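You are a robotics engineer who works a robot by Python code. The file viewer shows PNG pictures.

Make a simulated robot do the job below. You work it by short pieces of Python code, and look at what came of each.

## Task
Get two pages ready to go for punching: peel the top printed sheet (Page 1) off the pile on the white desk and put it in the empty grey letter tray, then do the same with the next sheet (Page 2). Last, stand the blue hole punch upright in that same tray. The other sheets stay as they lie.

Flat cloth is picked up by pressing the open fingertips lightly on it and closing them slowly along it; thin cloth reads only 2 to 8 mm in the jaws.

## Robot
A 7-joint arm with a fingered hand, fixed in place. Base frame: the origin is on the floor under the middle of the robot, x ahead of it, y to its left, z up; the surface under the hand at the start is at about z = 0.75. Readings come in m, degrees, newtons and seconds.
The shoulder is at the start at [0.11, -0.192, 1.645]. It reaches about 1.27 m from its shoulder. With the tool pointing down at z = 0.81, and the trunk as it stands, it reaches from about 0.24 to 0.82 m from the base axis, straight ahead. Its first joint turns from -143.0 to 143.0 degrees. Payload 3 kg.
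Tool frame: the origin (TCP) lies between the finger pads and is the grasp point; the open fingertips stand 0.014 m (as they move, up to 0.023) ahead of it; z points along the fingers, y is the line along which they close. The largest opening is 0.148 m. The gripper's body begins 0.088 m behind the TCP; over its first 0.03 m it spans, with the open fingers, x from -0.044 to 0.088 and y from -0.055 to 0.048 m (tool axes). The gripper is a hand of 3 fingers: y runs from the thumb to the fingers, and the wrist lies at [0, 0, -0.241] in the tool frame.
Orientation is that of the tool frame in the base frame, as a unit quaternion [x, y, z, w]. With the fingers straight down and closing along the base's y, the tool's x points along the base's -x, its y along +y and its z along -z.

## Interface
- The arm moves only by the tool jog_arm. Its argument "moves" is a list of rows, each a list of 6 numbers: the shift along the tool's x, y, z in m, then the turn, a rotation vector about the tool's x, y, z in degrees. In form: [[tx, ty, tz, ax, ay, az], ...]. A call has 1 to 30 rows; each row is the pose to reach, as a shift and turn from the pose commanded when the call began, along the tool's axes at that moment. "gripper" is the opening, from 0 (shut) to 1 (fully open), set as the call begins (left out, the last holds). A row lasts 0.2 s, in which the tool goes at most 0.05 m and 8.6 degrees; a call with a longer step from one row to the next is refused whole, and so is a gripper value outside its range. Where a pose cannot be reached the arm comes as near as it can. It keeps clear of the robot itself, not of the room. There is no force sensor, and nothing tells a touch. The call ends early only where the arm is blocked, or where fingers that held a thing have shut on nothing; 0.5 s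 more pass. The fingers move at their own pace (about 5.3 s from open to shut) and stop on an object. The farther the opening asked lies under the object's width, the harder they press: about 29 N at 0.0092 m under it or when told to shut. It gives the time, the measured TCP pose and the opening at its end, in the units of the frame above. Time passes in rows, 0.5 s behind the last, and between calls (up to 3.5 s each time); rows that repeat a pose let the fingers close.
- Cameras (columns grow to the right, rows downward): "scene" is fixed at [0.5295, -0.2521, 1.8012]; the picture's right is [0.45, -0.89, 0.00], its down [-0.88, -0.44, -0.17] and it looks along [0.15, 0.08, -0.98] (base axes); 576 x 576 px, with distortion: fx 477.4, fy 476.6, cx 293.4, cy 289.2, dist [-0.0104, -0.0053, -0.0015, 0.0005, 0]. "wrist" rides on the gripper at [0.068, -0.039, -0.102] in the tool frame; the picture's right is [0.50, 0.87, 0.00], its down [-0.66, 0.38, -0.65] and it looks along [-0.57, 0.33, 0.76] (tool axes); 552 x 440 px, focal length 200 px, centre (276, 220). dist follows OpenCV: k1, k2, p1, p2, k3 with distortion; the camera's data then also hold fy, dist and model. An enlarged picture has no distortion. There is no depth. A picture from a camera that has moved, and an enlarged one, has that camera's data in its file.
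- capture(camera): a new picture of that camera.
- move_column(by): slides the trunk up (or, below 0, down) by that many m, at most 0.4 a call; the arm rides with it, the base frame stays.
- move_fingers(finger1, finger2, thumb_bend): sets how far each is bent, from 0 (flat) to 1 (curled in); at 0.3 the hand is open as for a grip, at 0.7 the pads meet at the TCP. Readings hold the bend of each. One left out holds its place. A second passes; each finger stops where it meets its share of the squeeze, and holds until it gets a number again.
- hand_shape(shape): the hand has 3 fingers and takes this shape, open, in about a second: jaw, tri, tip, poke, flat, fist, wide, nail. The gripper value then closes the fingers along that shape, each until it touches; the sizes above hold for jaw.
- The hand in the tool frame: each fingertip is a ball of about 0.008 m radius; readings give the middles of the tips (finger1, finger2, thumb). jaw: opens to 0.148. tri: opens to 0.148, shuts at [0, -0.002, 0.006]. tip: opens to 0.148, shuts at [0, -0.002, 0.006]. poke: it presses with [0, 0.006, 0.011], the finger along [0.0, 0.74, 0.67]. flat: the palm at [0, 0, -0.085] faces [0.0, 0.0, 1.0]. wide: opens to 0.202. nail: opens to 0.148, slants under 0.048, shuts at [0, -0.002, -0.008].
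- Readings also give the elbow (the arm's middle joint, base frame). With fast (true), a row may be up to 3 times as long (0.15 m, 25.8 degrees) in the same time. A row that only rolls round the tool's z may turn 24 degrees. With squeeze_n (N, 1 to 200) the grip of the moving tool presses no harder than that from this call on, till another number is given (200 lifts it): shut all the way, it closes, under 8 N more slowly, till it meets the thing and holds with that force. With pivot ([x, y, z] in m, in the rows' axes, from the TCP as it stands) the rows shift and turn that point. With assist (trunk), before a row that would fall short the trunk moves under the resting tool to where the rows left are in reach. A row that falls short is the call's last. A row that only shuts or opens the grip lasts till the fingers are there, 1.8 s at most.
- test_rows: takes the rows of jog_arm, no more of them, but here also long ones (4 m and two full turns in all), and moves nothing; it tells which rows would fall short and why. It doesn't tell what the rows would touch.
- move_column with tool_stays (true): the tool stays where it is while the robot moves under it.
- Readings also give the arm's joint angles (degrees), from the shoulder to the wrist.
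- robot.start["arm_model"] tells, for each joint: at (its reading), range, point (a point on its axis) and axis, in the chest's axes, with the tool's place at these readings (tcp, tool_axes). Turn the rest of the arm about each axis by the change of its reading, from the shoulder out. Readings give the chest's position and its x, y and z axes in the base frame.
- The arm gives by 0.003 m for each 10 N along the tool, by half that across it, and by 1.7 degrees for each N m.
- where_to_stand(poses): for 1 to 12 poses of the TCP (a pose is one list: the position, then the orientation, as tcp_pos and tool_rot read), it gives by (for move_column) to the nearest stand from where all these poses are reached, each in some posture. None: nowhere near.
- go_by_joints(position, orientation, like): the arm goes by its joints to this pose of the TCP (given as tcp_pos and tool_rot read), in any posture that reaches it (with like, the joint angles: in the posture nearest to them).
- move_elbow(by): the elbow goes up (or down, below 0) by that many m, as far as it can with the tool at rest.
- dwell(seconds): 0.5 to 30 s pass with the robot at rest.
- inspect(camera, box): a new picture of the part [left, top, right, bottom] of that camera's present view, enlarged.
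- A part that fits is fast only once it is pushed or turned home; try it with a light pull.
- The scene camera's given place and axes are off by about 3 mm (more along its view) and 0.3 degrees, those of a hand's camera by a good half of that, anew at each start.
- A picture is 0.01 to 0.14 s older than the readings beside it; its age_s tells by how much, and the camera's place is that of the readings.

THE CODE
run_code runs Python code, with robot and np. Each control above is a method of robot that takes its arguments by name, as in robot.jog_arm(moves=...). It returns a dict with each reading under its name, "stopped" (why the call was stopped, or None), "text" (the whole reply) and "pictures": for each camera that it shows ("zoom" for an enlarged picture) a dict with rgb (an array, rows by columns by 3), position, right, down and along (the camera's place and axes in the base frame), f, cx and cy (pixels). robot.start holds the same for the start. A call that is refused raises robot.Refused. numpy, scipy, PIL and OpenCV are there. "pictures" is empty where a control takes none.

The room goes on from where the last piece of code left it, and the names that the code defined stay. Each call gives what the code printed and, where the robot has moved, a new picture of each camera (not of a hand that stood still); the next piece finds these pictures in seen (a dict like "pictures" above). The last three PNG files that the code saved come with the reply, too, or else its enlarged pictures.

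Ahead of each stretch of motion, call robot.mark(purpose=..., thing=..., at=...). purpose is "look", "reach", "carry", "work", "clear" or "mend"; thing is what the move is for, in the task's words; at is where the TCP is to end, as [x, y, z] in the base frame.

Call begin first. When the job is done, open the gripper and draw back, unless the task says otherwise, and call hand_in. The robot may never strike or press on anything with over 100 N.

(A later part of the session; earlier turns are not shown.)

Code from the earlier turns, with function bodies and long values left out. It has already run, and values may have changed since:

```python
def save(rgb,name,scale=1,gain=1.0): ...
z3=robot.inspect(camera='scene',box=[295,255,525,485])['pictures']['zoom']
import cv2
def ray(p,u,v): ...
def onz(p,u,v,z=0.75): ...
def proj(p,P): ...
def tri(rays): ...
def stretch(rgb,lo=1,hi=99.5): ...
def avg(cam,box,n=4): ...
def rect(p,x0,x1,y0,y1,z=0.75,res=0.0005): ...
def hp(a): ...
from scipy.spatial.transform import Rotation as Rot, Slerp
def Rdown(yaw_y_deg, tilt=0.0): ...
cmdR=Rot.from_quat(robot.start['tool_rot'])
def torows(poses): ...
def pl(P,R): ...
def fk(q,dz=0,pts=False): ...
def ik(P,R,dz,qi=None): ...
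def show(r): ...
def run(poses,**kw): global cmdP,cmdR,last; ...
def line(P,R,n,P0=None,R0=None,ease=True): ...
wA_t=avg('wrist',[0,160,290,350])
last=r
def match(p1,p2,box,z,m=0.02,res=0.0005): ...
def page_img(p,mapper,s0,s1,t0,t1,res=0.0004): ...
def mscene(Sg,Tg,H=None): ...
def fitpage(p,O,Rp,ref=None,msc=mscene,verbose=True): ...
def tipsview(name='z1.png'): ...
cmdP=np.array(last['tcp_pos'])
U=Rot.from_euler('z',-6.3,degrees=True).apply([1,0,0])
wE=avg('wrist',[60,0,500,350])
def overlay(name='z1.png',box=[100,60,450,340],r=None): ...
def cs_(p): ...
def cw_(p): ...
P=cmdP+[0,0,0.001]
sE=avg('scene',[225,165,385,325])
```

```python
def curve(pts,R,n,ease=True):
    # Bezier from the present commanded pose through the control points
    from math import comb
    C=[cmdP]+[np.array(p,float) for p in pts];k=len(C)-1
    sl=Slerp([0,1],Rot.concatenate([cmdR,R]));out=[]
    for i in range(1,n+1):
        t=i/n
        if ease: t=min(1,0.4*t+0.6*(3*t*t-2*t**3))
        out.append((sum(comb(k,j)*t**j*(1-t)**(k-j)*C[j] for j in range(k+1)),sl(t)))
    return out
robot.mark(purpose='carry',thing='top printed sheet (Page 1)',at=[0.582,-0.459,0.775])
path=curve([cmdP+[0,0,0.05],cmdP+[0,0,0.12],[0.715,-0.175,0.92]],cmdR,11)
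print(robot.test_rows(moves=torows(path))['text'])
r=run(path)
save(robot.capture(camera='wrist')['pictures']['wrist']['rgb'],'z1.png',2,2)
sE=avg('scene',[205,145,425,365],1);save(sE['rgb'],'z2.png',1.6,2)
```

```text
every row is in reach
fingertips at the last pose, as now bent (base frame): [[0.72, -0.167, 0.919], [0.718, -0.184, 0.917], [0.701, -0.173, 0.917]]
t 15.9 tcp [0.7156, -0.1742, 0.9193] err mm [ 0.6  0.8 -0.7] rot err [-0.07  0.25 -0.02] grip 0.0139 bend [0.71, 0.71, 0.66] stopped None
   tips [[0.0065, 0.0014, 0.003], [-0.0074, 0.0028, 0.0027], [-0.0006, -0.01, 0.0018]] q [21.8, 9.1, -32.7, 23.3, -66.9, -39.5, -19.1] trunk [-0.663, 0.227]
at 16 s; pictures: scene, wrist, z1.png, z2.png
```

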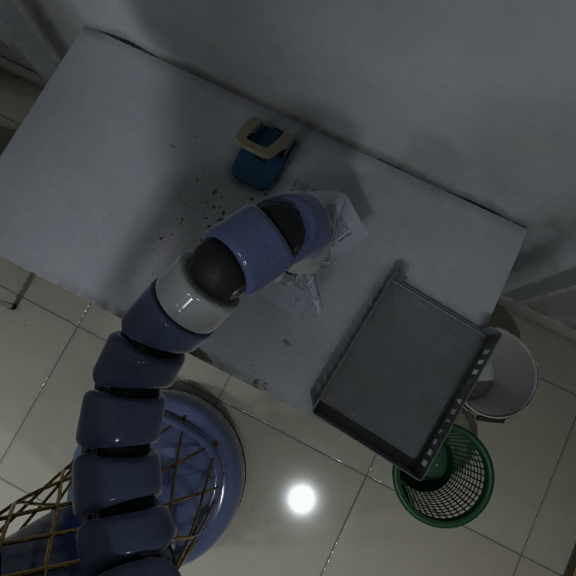

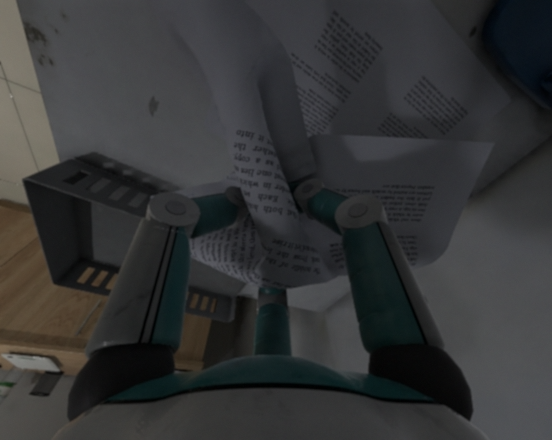

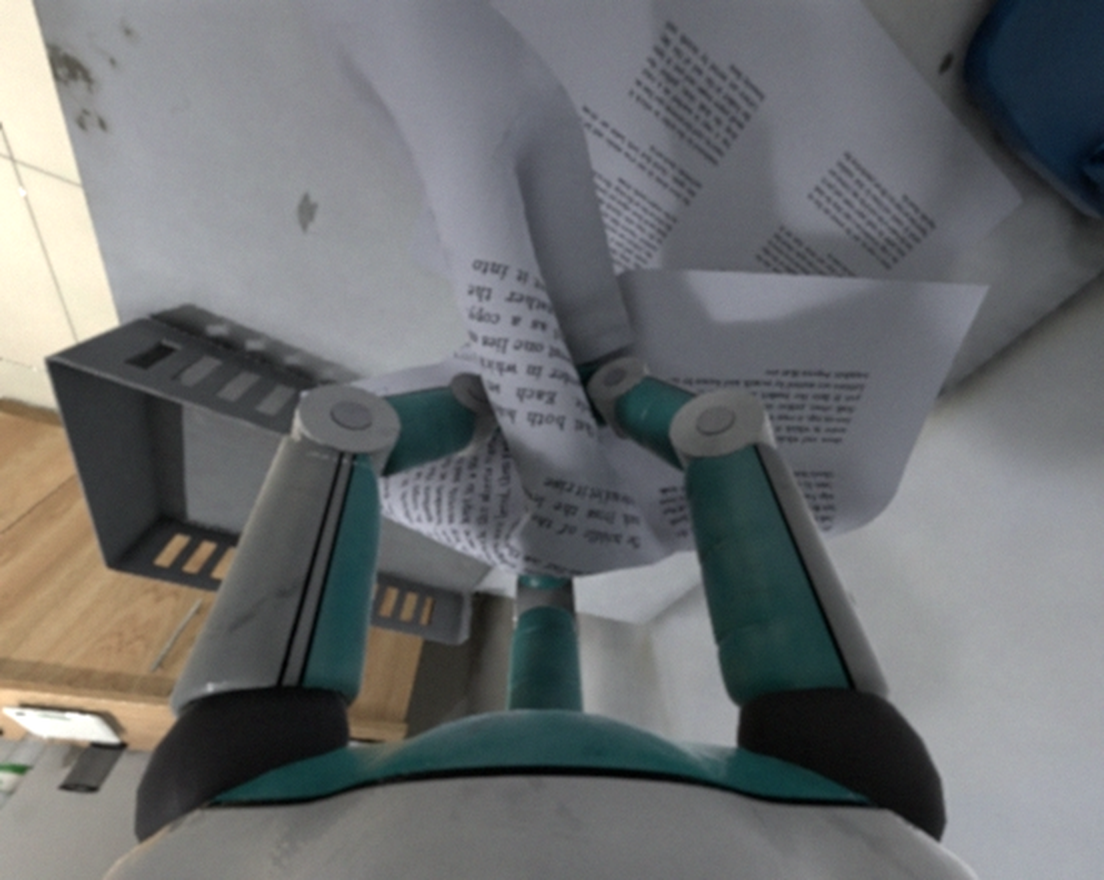

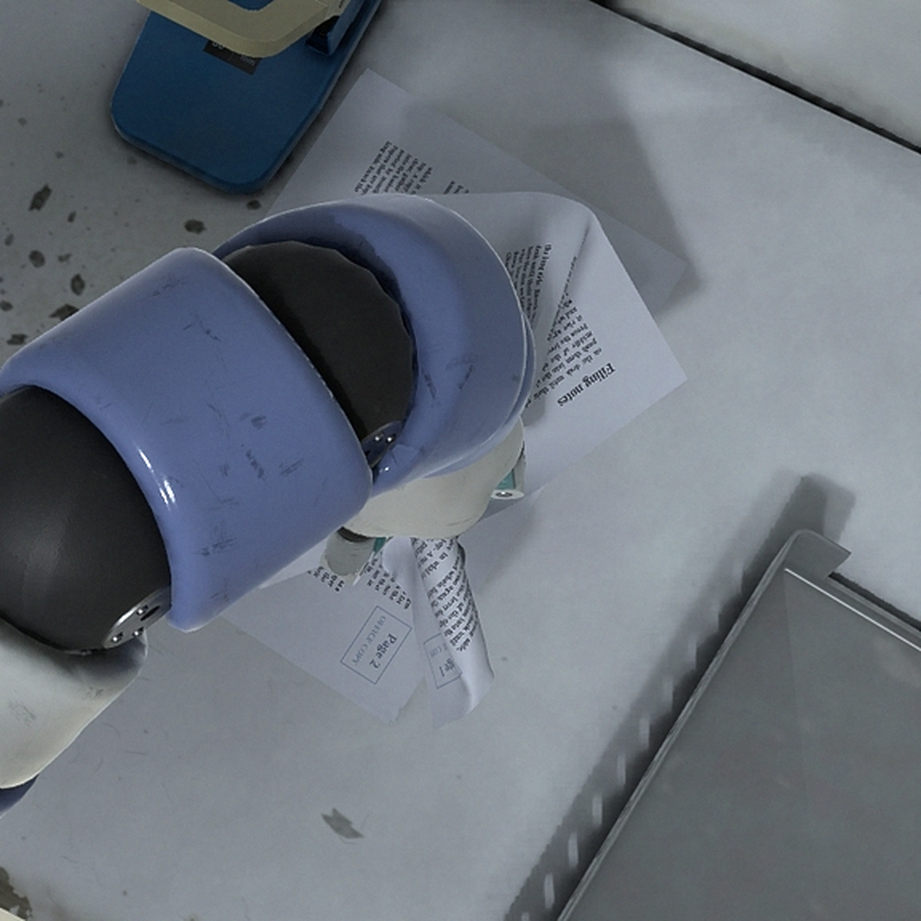

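```python
wF=robot.capture(camera='wrist')['pictures']['wrist']
for z in [0.84,0.86,0.88,0.9]:
    print(z,onz(wF,990/2,286/2,z)-cmdP,np.linalg.norm(onz(wF,990/2,286/2,z)-cmdP),onz(cs_(sE),686/1.6,380/1.6,z)-cmdP,np.linalg.norm(onz(cs_(sE),686/1.6,380/1.6,z)-cmdP))
Rt=Rdown(-4.8)
path=curve([[0.66,-0.30,0.92],[0.582,-0.459,0.92],[0.582,-0.459,0.91],[0.582,-0.459,0.80]],Rt,16)
print(robot.test_rows(moves=torows(path))['text'])
print(np.array([p for p,_ in path]))
print(last['text'])
```

```text
0.84 [ 0.1759  0.0923 -0.08  ] 0.21413922669832197 [ 0.1262 -0.0937 -0.08  ] 0.1763780123280231
0.86 [ 0.153   0.0901 -0.06  ] 0.1874260357784124 [ 0.1195 -0.0934 -0.06  ] 0.1631101774404238
0.88 [ 0.1302  0.0878 -0.04  ] 0.16203340648497033 [ 0.1128 -0.0931 -0.04  ] 0.15162757263822954
0.9 [ 0.1074  0.0855 -0.02  ] 0.13868859433815703 [ 0.1061 -0.0928 -0.02  ] 0.14236283093325092
every row is in reach
fingertips at the last pose, as now bent (base frame): [[0.585, -0.452, 0.796], [0.584, -0.467, 0.796], [0.571, -0.458, 0.796]]
[[ 0.7079 -0.1911  0.92  ]
 [ 0.6977 -0.2137  0.92  ]
 [ 0.6848 -0.242   0.9199]
 [ 0.6699 -0.2744  0.9196]
 [ 0.6538 -0.3088  0.9189]
 [ 0.6378 -0.3429  0.9174]
 [ 0.6228 -0.3744  0.9146]
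 [ 0.6098 -0.4015  0.91  ]
 [ 0.5994 -0.4231  0.903 ]
 [ 0.5919 -0.4387  0.8933]
 [ 0.5869 -0.449   0.8806]
 [ 0.584  -0.4549  0.8652]
 [ 0.5826 -0.4577  0.8479]
 [ 0.5821 -0.4587  0.8301]
 [ 0.582  -0.459   0.8134]
 [ 0.582  -0.459   0.8   ]]
time_s: 15.9
tcp_pos: [0.7156, -0.1742, 0.9193]
tool_rot: [0.744, 0.669, 0.002, -0.001]
grip_width: 0.0139
shape: jaw
bend: [0.71, 0.71, 0.66]
fingertips: [[0.0065, 0.0014, 0.003], [-0.0074, 0.0028, 0.0027], [-0.0006, -0.01, 0.0018]]
joint angles: [21.8, 9.1, -32.7, 23.3, -66.9, -39.5, -19.1]
elbow: [0.4768, -0.0639, 1.166]
joints allow a turn about the tool's z of: [190.0, -150.0]
trunk travel left (down, up): [-0.663, 0.227]
chest position: [0.0025, -0.0012, 1.4609]
chest axes: [[1.0, 0.0001, -0.0016], [-0.0001, 1.0, 0.0011], [0.0016, -0.0011, 1.0]]
at 16 s; pictures: scene, wrist
```

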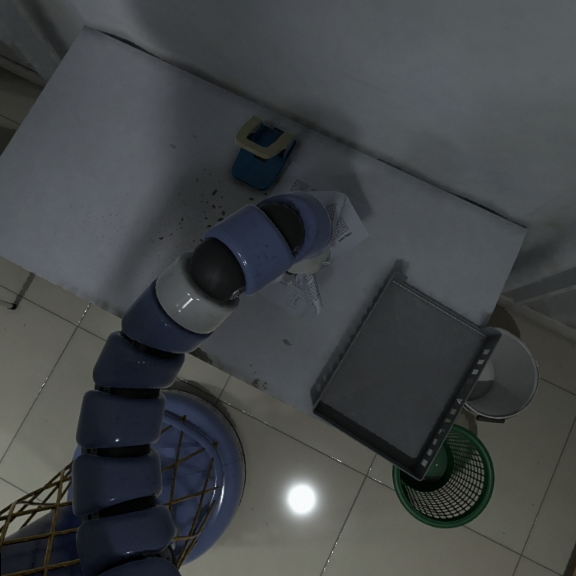

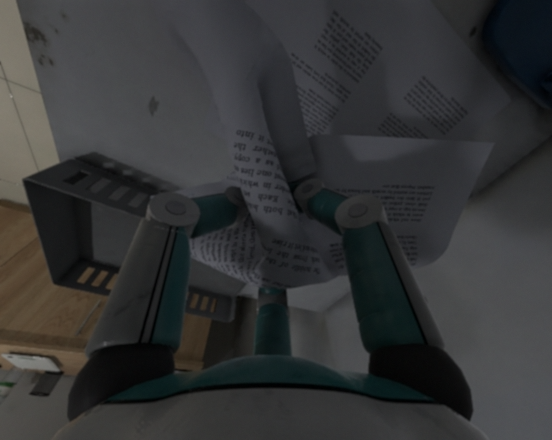

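```python
path=curve([[0.66,-0.30,0.92],[0.582,-0.459,0.92],[0.582,-0.459,0.91],[0.582,-0.459,0.782]],Rt,18)
r=run(path)
wF=avg('wrist',[0,0,552,440],2);save(wF['rgb'],'z1.png',2,2.5)
sE=avg('scene',[295,255,525,485],1);save(sE['rgb'],'z2.png',1.6,2)
```

```text
t 20.1 tcp [0.5825, -0.459, 0.7815] err mm [ 0.5  0.  -0.5] rot err [-0.01 -0.16  0.31] grip 0.0137 bend [0.71, 0.71, 0.66] stopped None
   tips [[0.0067, 0.0031, 0.0034], [-0.0074, 0.0028, 0.0027], [-0.0006, -0.01, 0.0018]] q [53.4, 3.9, -30.5, 23.8, -62.1, -34.7, -53.1] trunk [-0.663, 0.227]
at 20 s; pictures: scene, wrist, z1.png, z2.png
```

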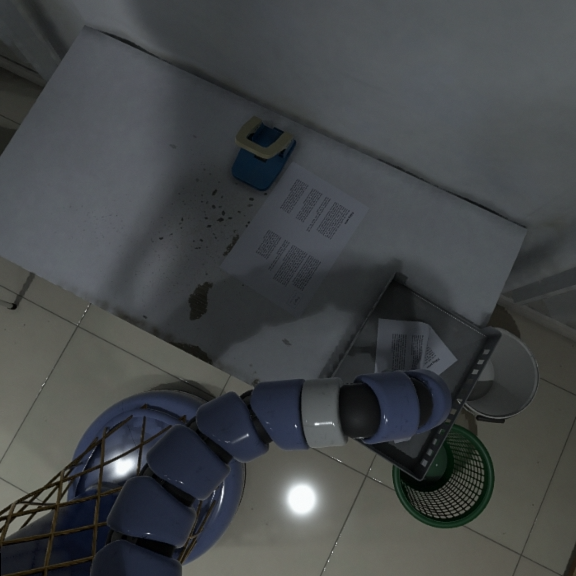

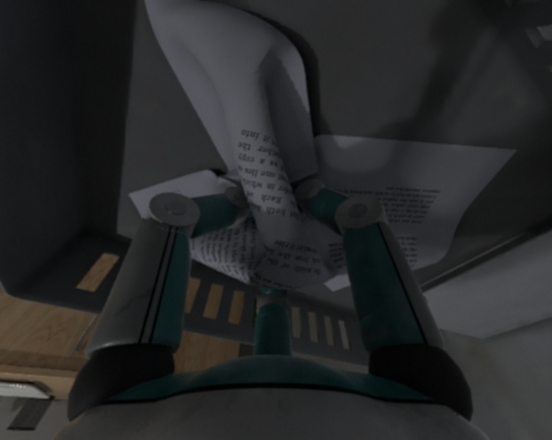

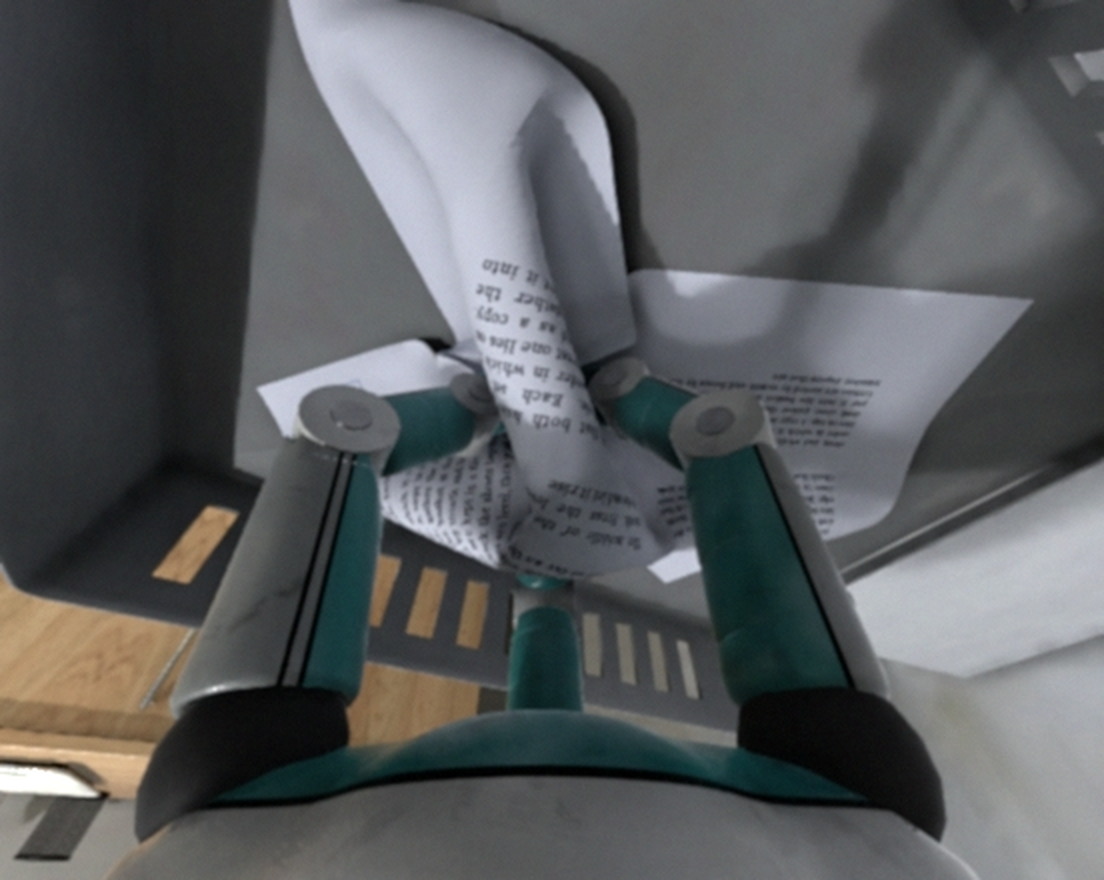

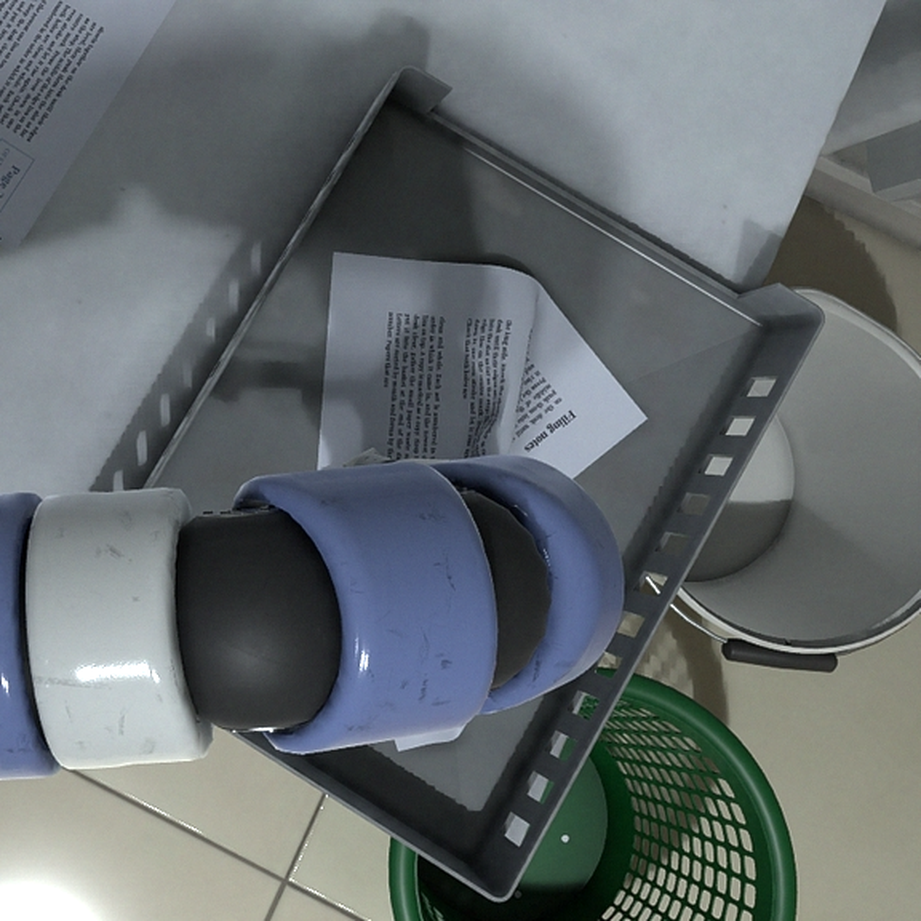

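```python
def cw_(p):
    q=dict(p);q['position']=p['position']+np.array([0,0,-0.0028]);return q
wF2=avg('wrist',[60,180,180,280],2);save(wF2['rgb'],'z1.png',1.5,3)
print(tri([ray(cs_(z3),480/1.6,811/1.6),ray(cw_(wF),235/2,468/2)]))
save(np.hstack([rect(cs_(z3),0.42,0.84,-0.62,-0.30,0.753),rect(cw_(wF),0.42,0.84,-0.62,-0.30,0.753)]),'z2.png',1,2.5)
z1b=avg('scene',[205,145,385,325]);save(z1b['rgb'],'z3.png',1.6,2)
```

```text
(array([ 0.4757, -0.5617,  0.7533]), [0.0008255950297487261, 0.0008255950297486764])
at 20 s; pictures: z1.png, z2.png, z3.png
```

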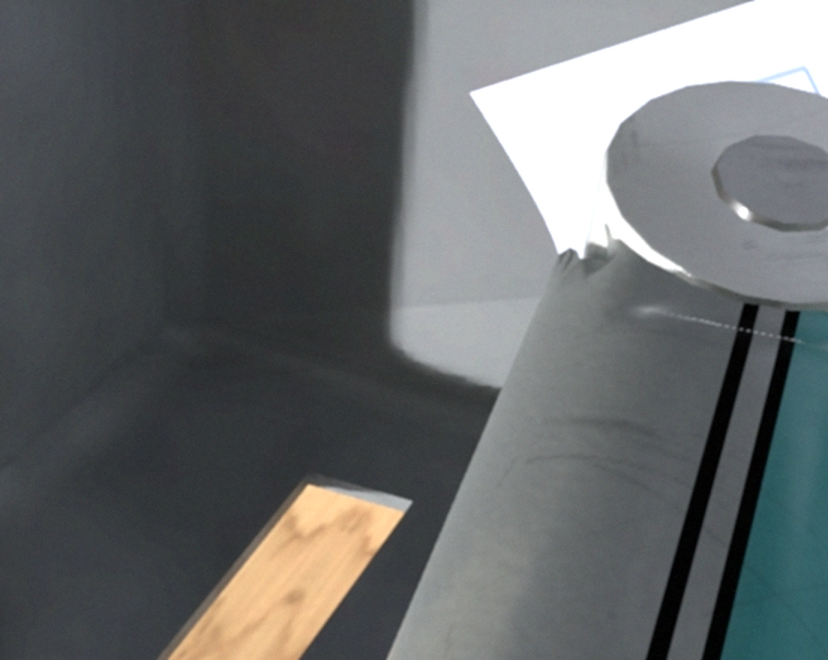

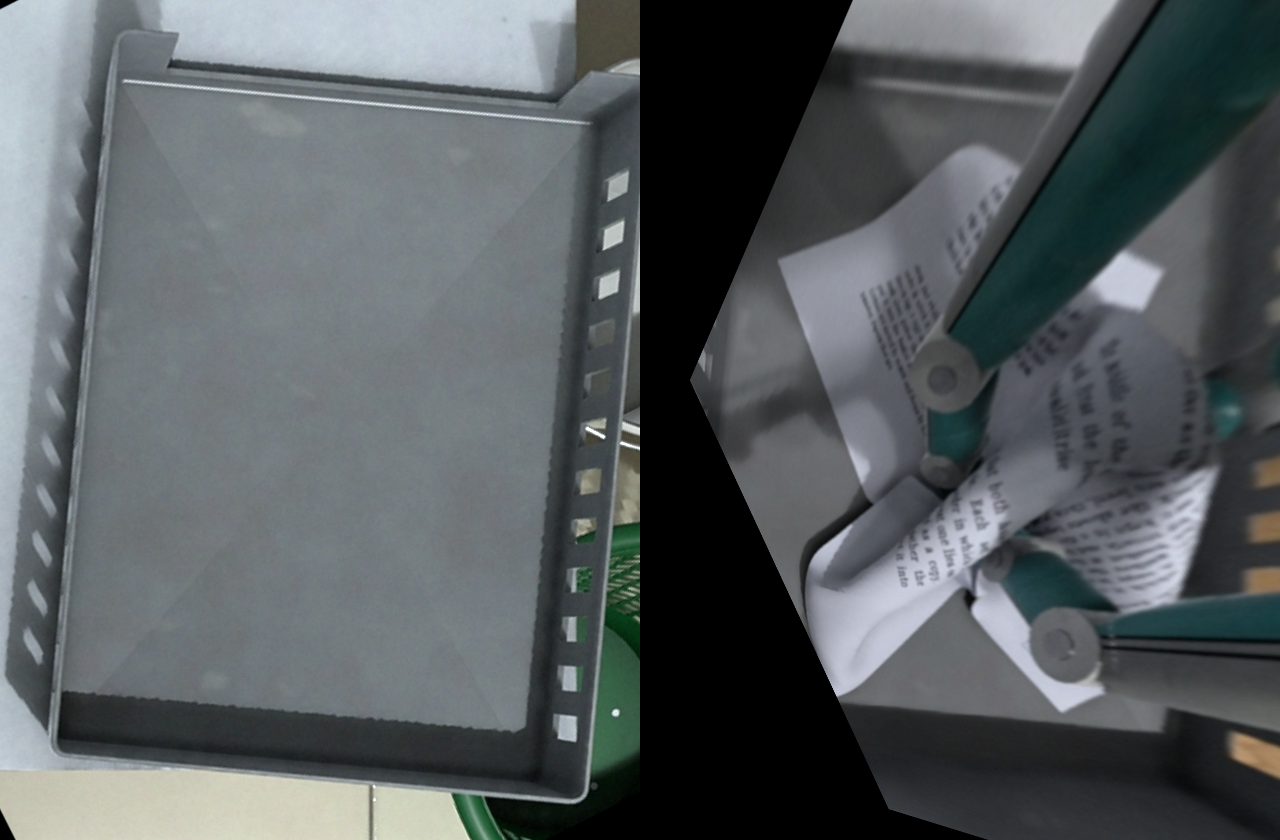

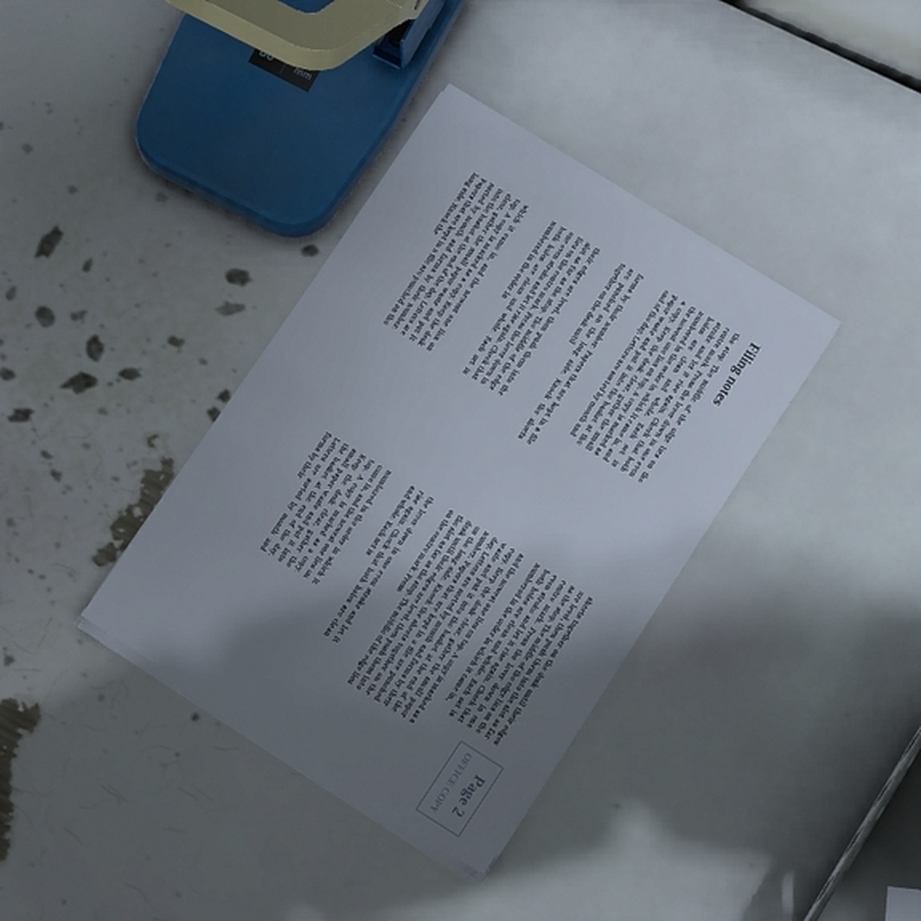

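```python
P=np.array([0.582,-0.459,0.772])
robot.mark(purpose='clear',thing='top printed sheet (Page 1)',at=[0.582,-0.459,0.772])
path=line(P,cmdR,3)+[(P,cmdR)]*12
r=run(path,gripper=0.85)
wF=avg('wrist',[0,0,552,440],1);save(wF['rgb'],'z1.png',2,2.5)
sE=avg('scene',[295,255,525,485],1);save(sE['rgb'],'z2.png',1.6,2)
```

```text
t 23.2 tcp [0.583, -0.4601, 0.7721] err mm [ 1.  -1.1  0.1] rot err [-0.08 -0.08  0.31] grip 0.1249 bend [0.36, 0.36, 0.36] stopped None
   tips [[0.0611, 0.0359, 0.006], [-0.0606, 0.0358, 0.0059], [-0.0005, -0.0716, 0.0057]] q [54.2, 3.7, -30.2, 23.5, -61.2, -34.3, -52.8] trunk [-0.663, 0.227]
at 23 s; pictures: scene, wrist, z1.png, z2.png
```

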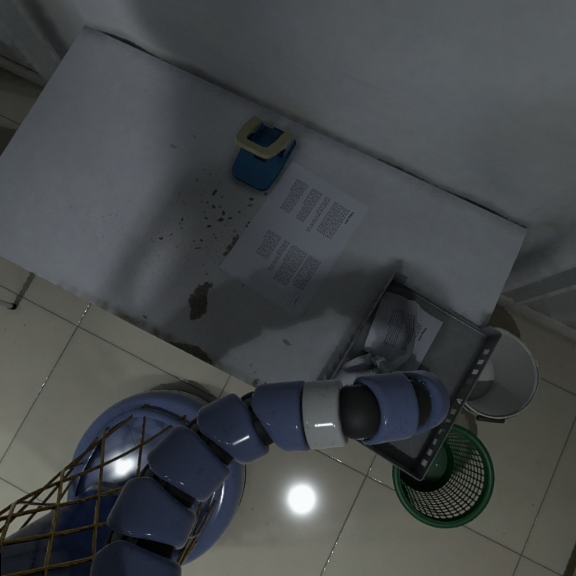

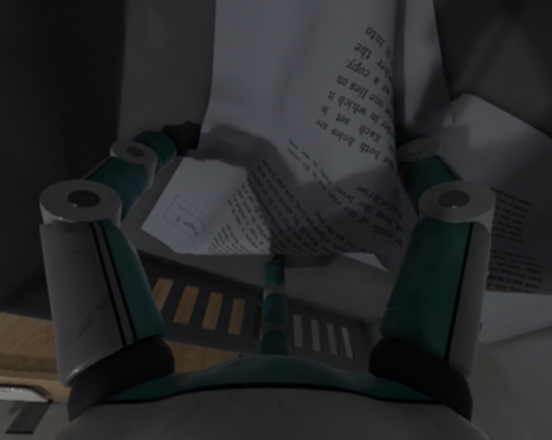

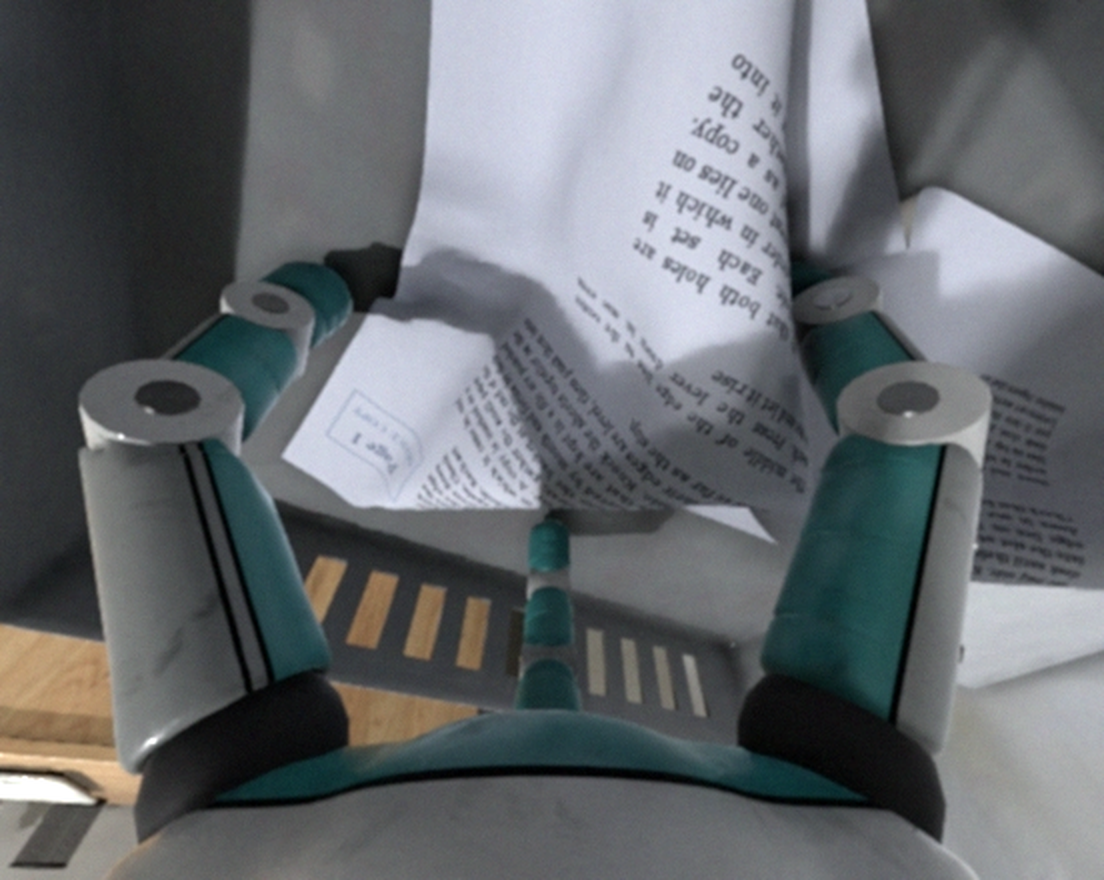

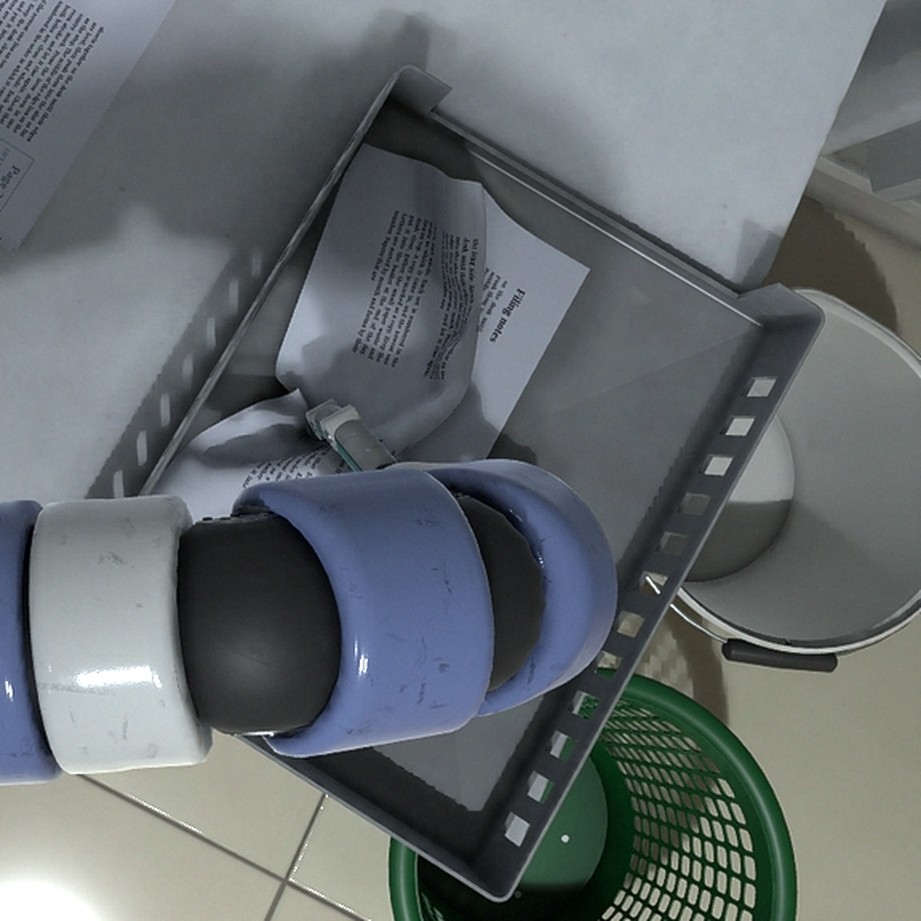

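```python
a=avg('wrist',[360,70,510,190],2);save(a['rgb'],'z1.png',1.8,3)
b=avg('scene',[345,325,425,405],2);save(b['rgb'],'z2.png',1.6,2.3)
wG=avg('wrist',[0,0,552,440],2)
save(np.hstack([rect(cs_(sE),0.42,0.84,-0.62,-0.30,0.755),rect(cw_(wG),0.42,0.84,-0.62,-0.30,0.755)]),'z3.png',1,2.5)
print(np.array(last['tcp_pos'])+cmdR.apply(last['fingertips']))
```

```text
[[ 0.6239 -0.4022  0.7661]
 [ 0.6136 -0.5235  0.7662]
 [ 0.5116 -0.4546  0.7664]]
at 23 s; pictures: z1.png, z2.png, z3.png
```

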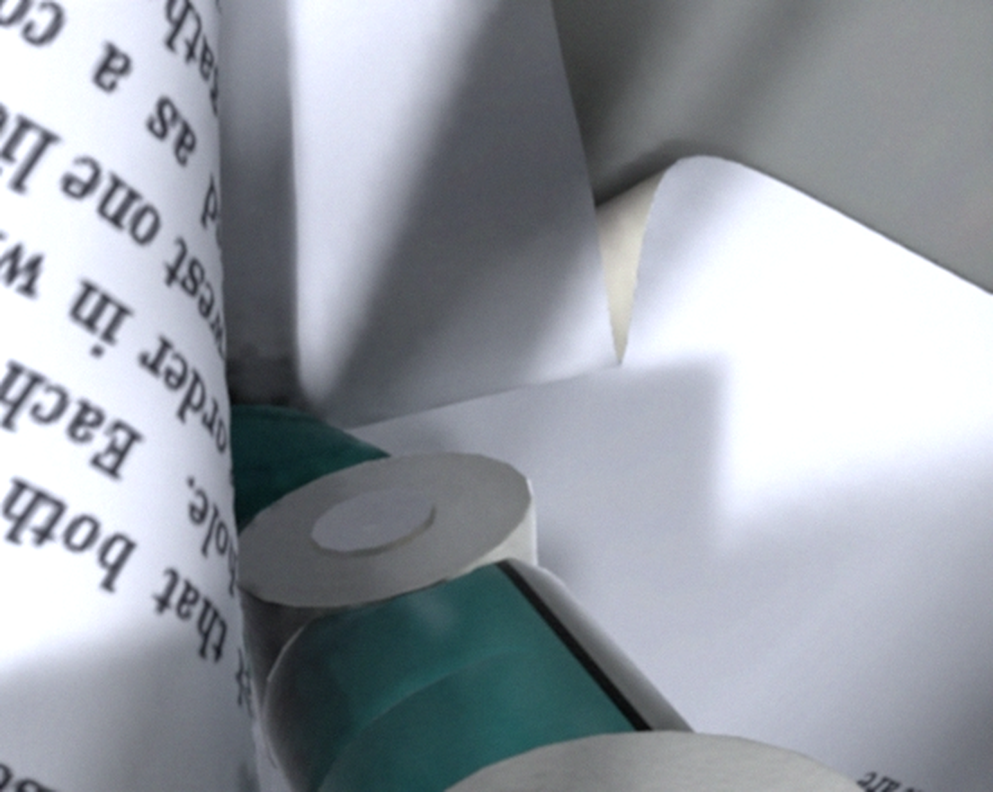

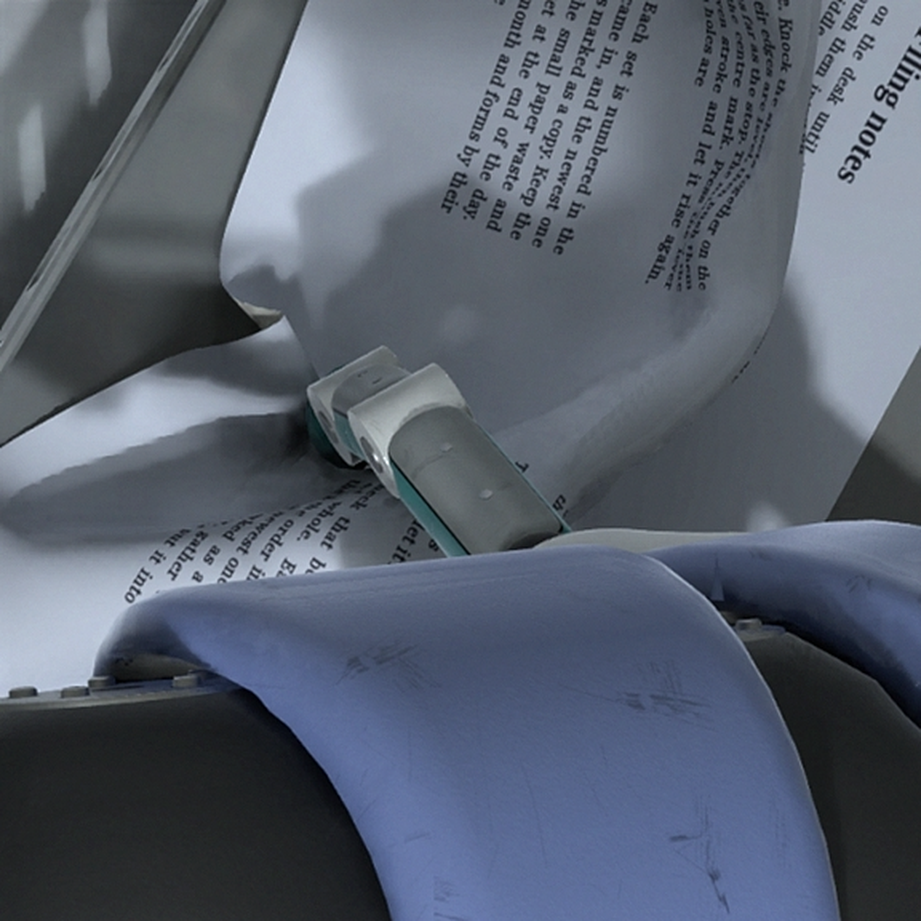

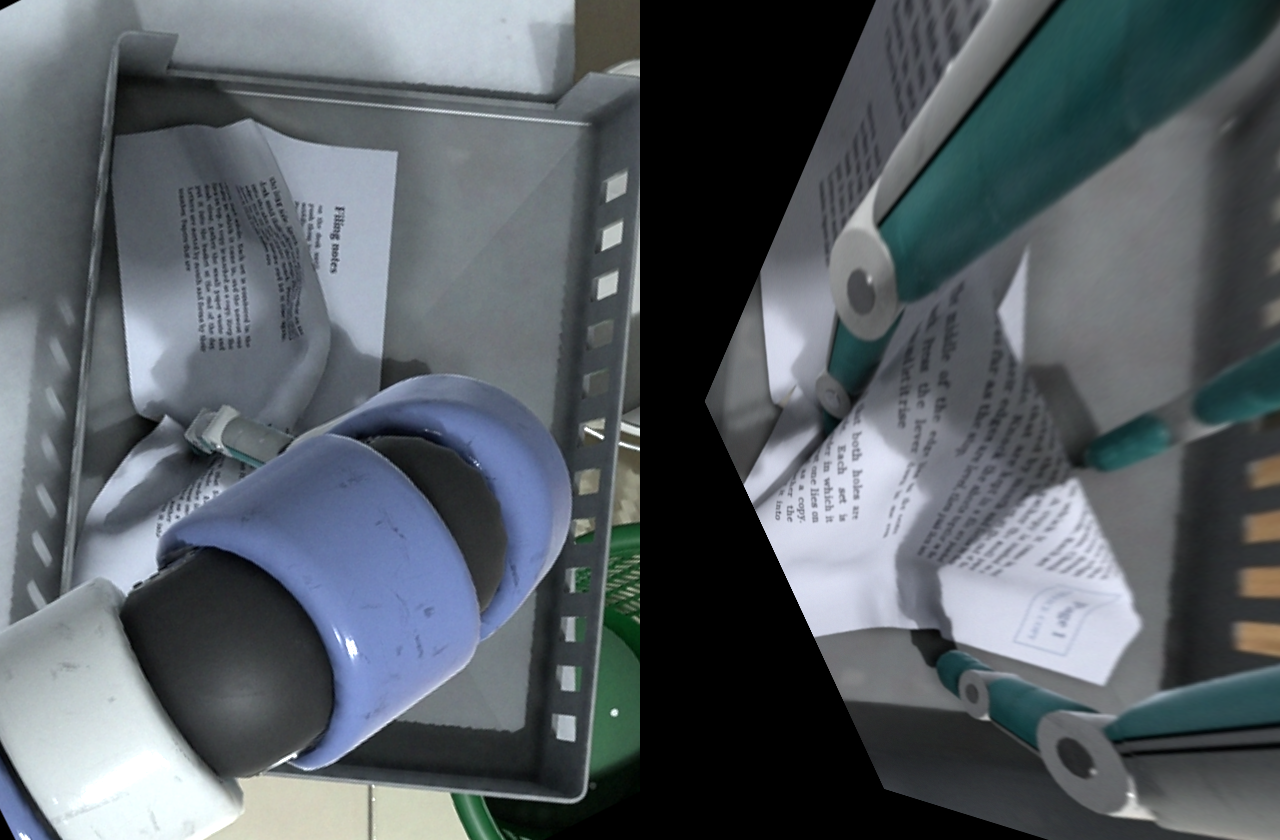

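```python
P=np.array([0.585,-0.457,0.835])
robot.mark(purpose='clear',thing='top printed sheet (Page 1)',at=list(map(float,P)))
r=run(line(P,cmdR,6))
wF=avg('wrist',[0,0,552,440],1);save(wF['rgb'],'z1.png',2,2.5)
sE=avg('scene',[295,255,525,485],1);save(sE['rgb'],'z2.png',1.6,2)
```

```text
t 25.0 tcp [0.5842, -0.4561, 0.835] err mm [-0.8  0.9  0. ] rot err [-0.09 -0.24  0.31] grip 0.1249 bend [0.36, 0.36, 0.36] stopped None
   tips [[0.0611, 0.0359, 0.006], [-0.0606, 0.0358, 0.0059], [-0.0005, -0.0716, 0.0057]] q [48.4, 5.1, -31.4, 25.8, -66.6, -36.8, -55.7] trunk [-0.663, 0.227]
at 25 s; pictures: scene, wrist, z1.png, z2.png
```

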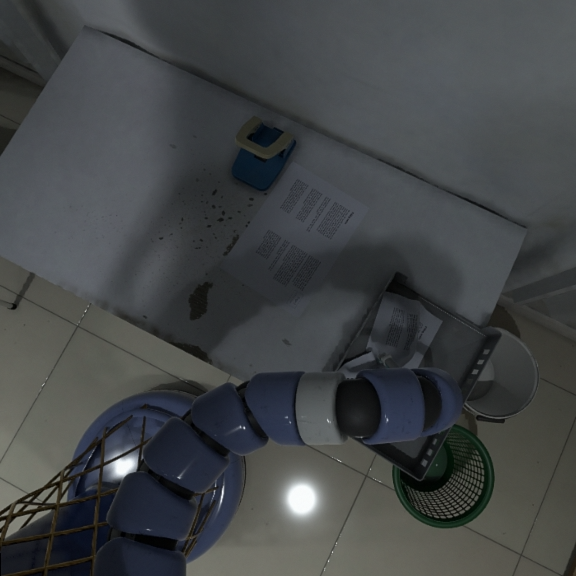

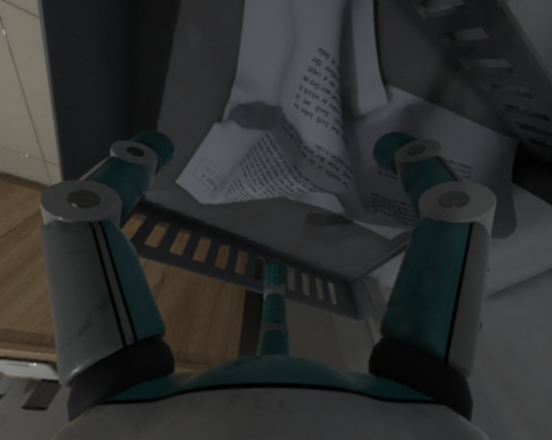

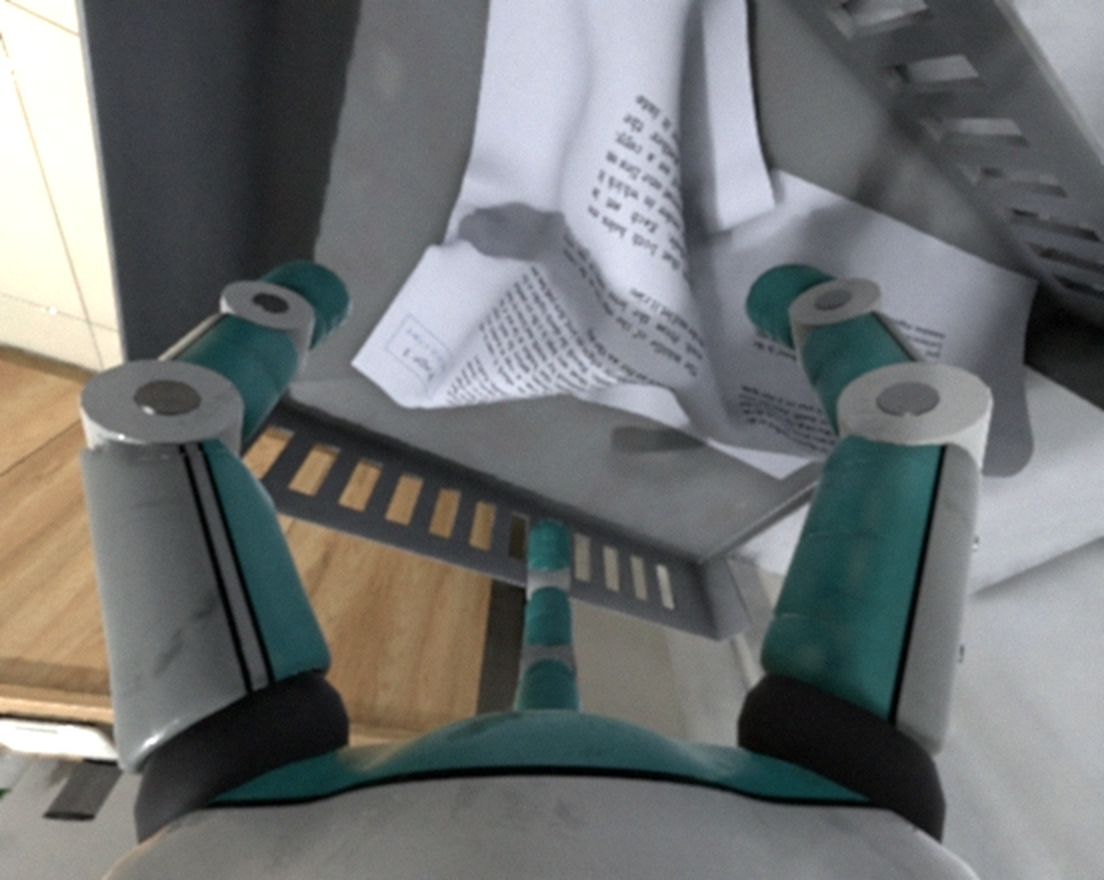

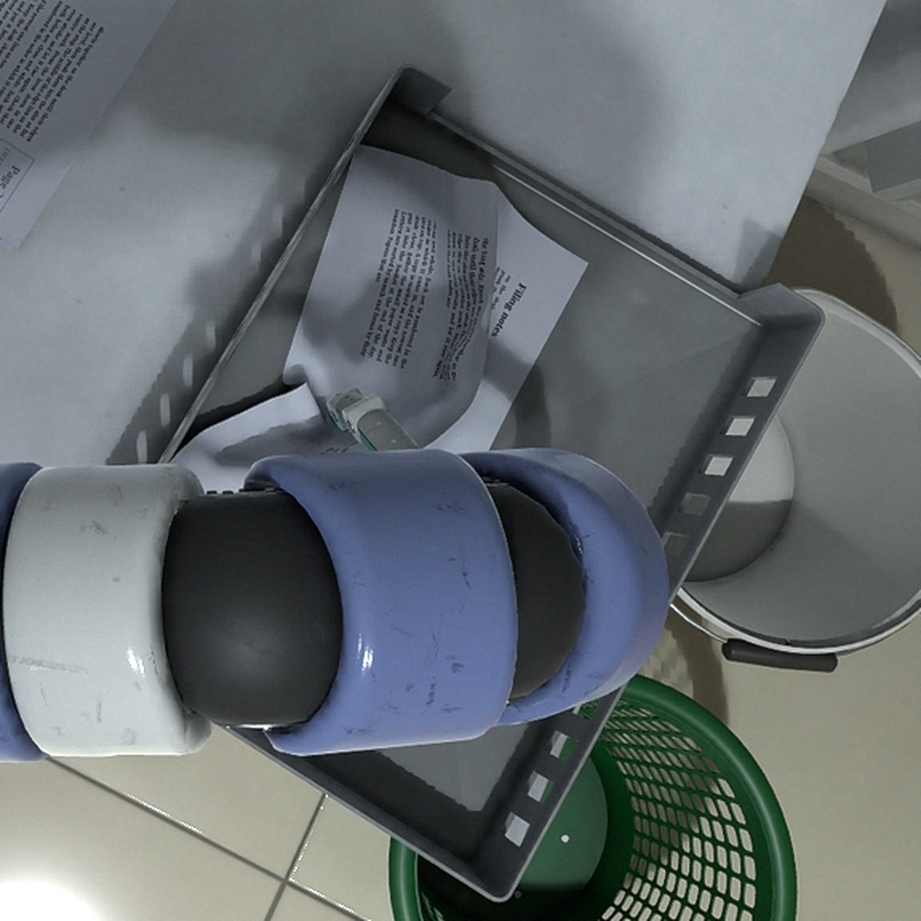

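```python
def grid(im,x0,x1,y0,y1,res=0.0005,step=0.05,gain=2.3):
    im=np.clip(im*gain,0,255).astype(np.uint8).copy()
    for x in np.arange(np.ceil(x0/step)*step,x1,step):
        i=int(round((x1-x)/res));cv2.putText(im,'%.2f'%x,(2,i),0,0.4,(255,255,0),1)
        for y in np.arange(np.ceil(y0/step)*step,y1,step):
            j=int(round((y1-y)/res));cv2.drawMarker(im,(j,i),(255,0,0),cv2.MARKER_CROSS,7,1)
    for y in np.arange(np.ceil(y0/step)*step,y1,step):
        j=int(round((y1-y)/res));cv2.putText(im,'%.2f'%y,(j-20,12),0,0.4,(255,255,0),1)
    return im
TB=(0.42,0.84,-0.62,-0.30)
def trayviews(z=0.756):
    global wF,sE
    wF=avg('wrist',[0,0,552,440],2);sE=avg('scene',[295,255,525,485],2)
    w=rect(cw_(wF),*TB,z)
    for box in ([100,0,330,183],[320,0,550,183],[100,150,330,333],[320,150,550,333]):
        q=rect(cw_(avg('wrist',box,1)),*TB,z);m=cv2.erode((q.sum(-1)>0).astype(np.uint8),np.ones((5,5)))>0;w[m]=q[m]
    save(np.hstack([grid(rect(cs_(sE),*TB,z),*TB),grid(w,*TB)]),'z3.png',1.1)
trayviews()
a=avg('wrist',[160,0,460,250],2);save(a['rgb'],'z1.png',2,2.5)
b=avg('scene',[340,280,460,400],2);save(b['rgb'],'z2.png',1.6,2.3)
```

```text
at 25 s; pictures: z3.png, z1.png, z2.png
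```

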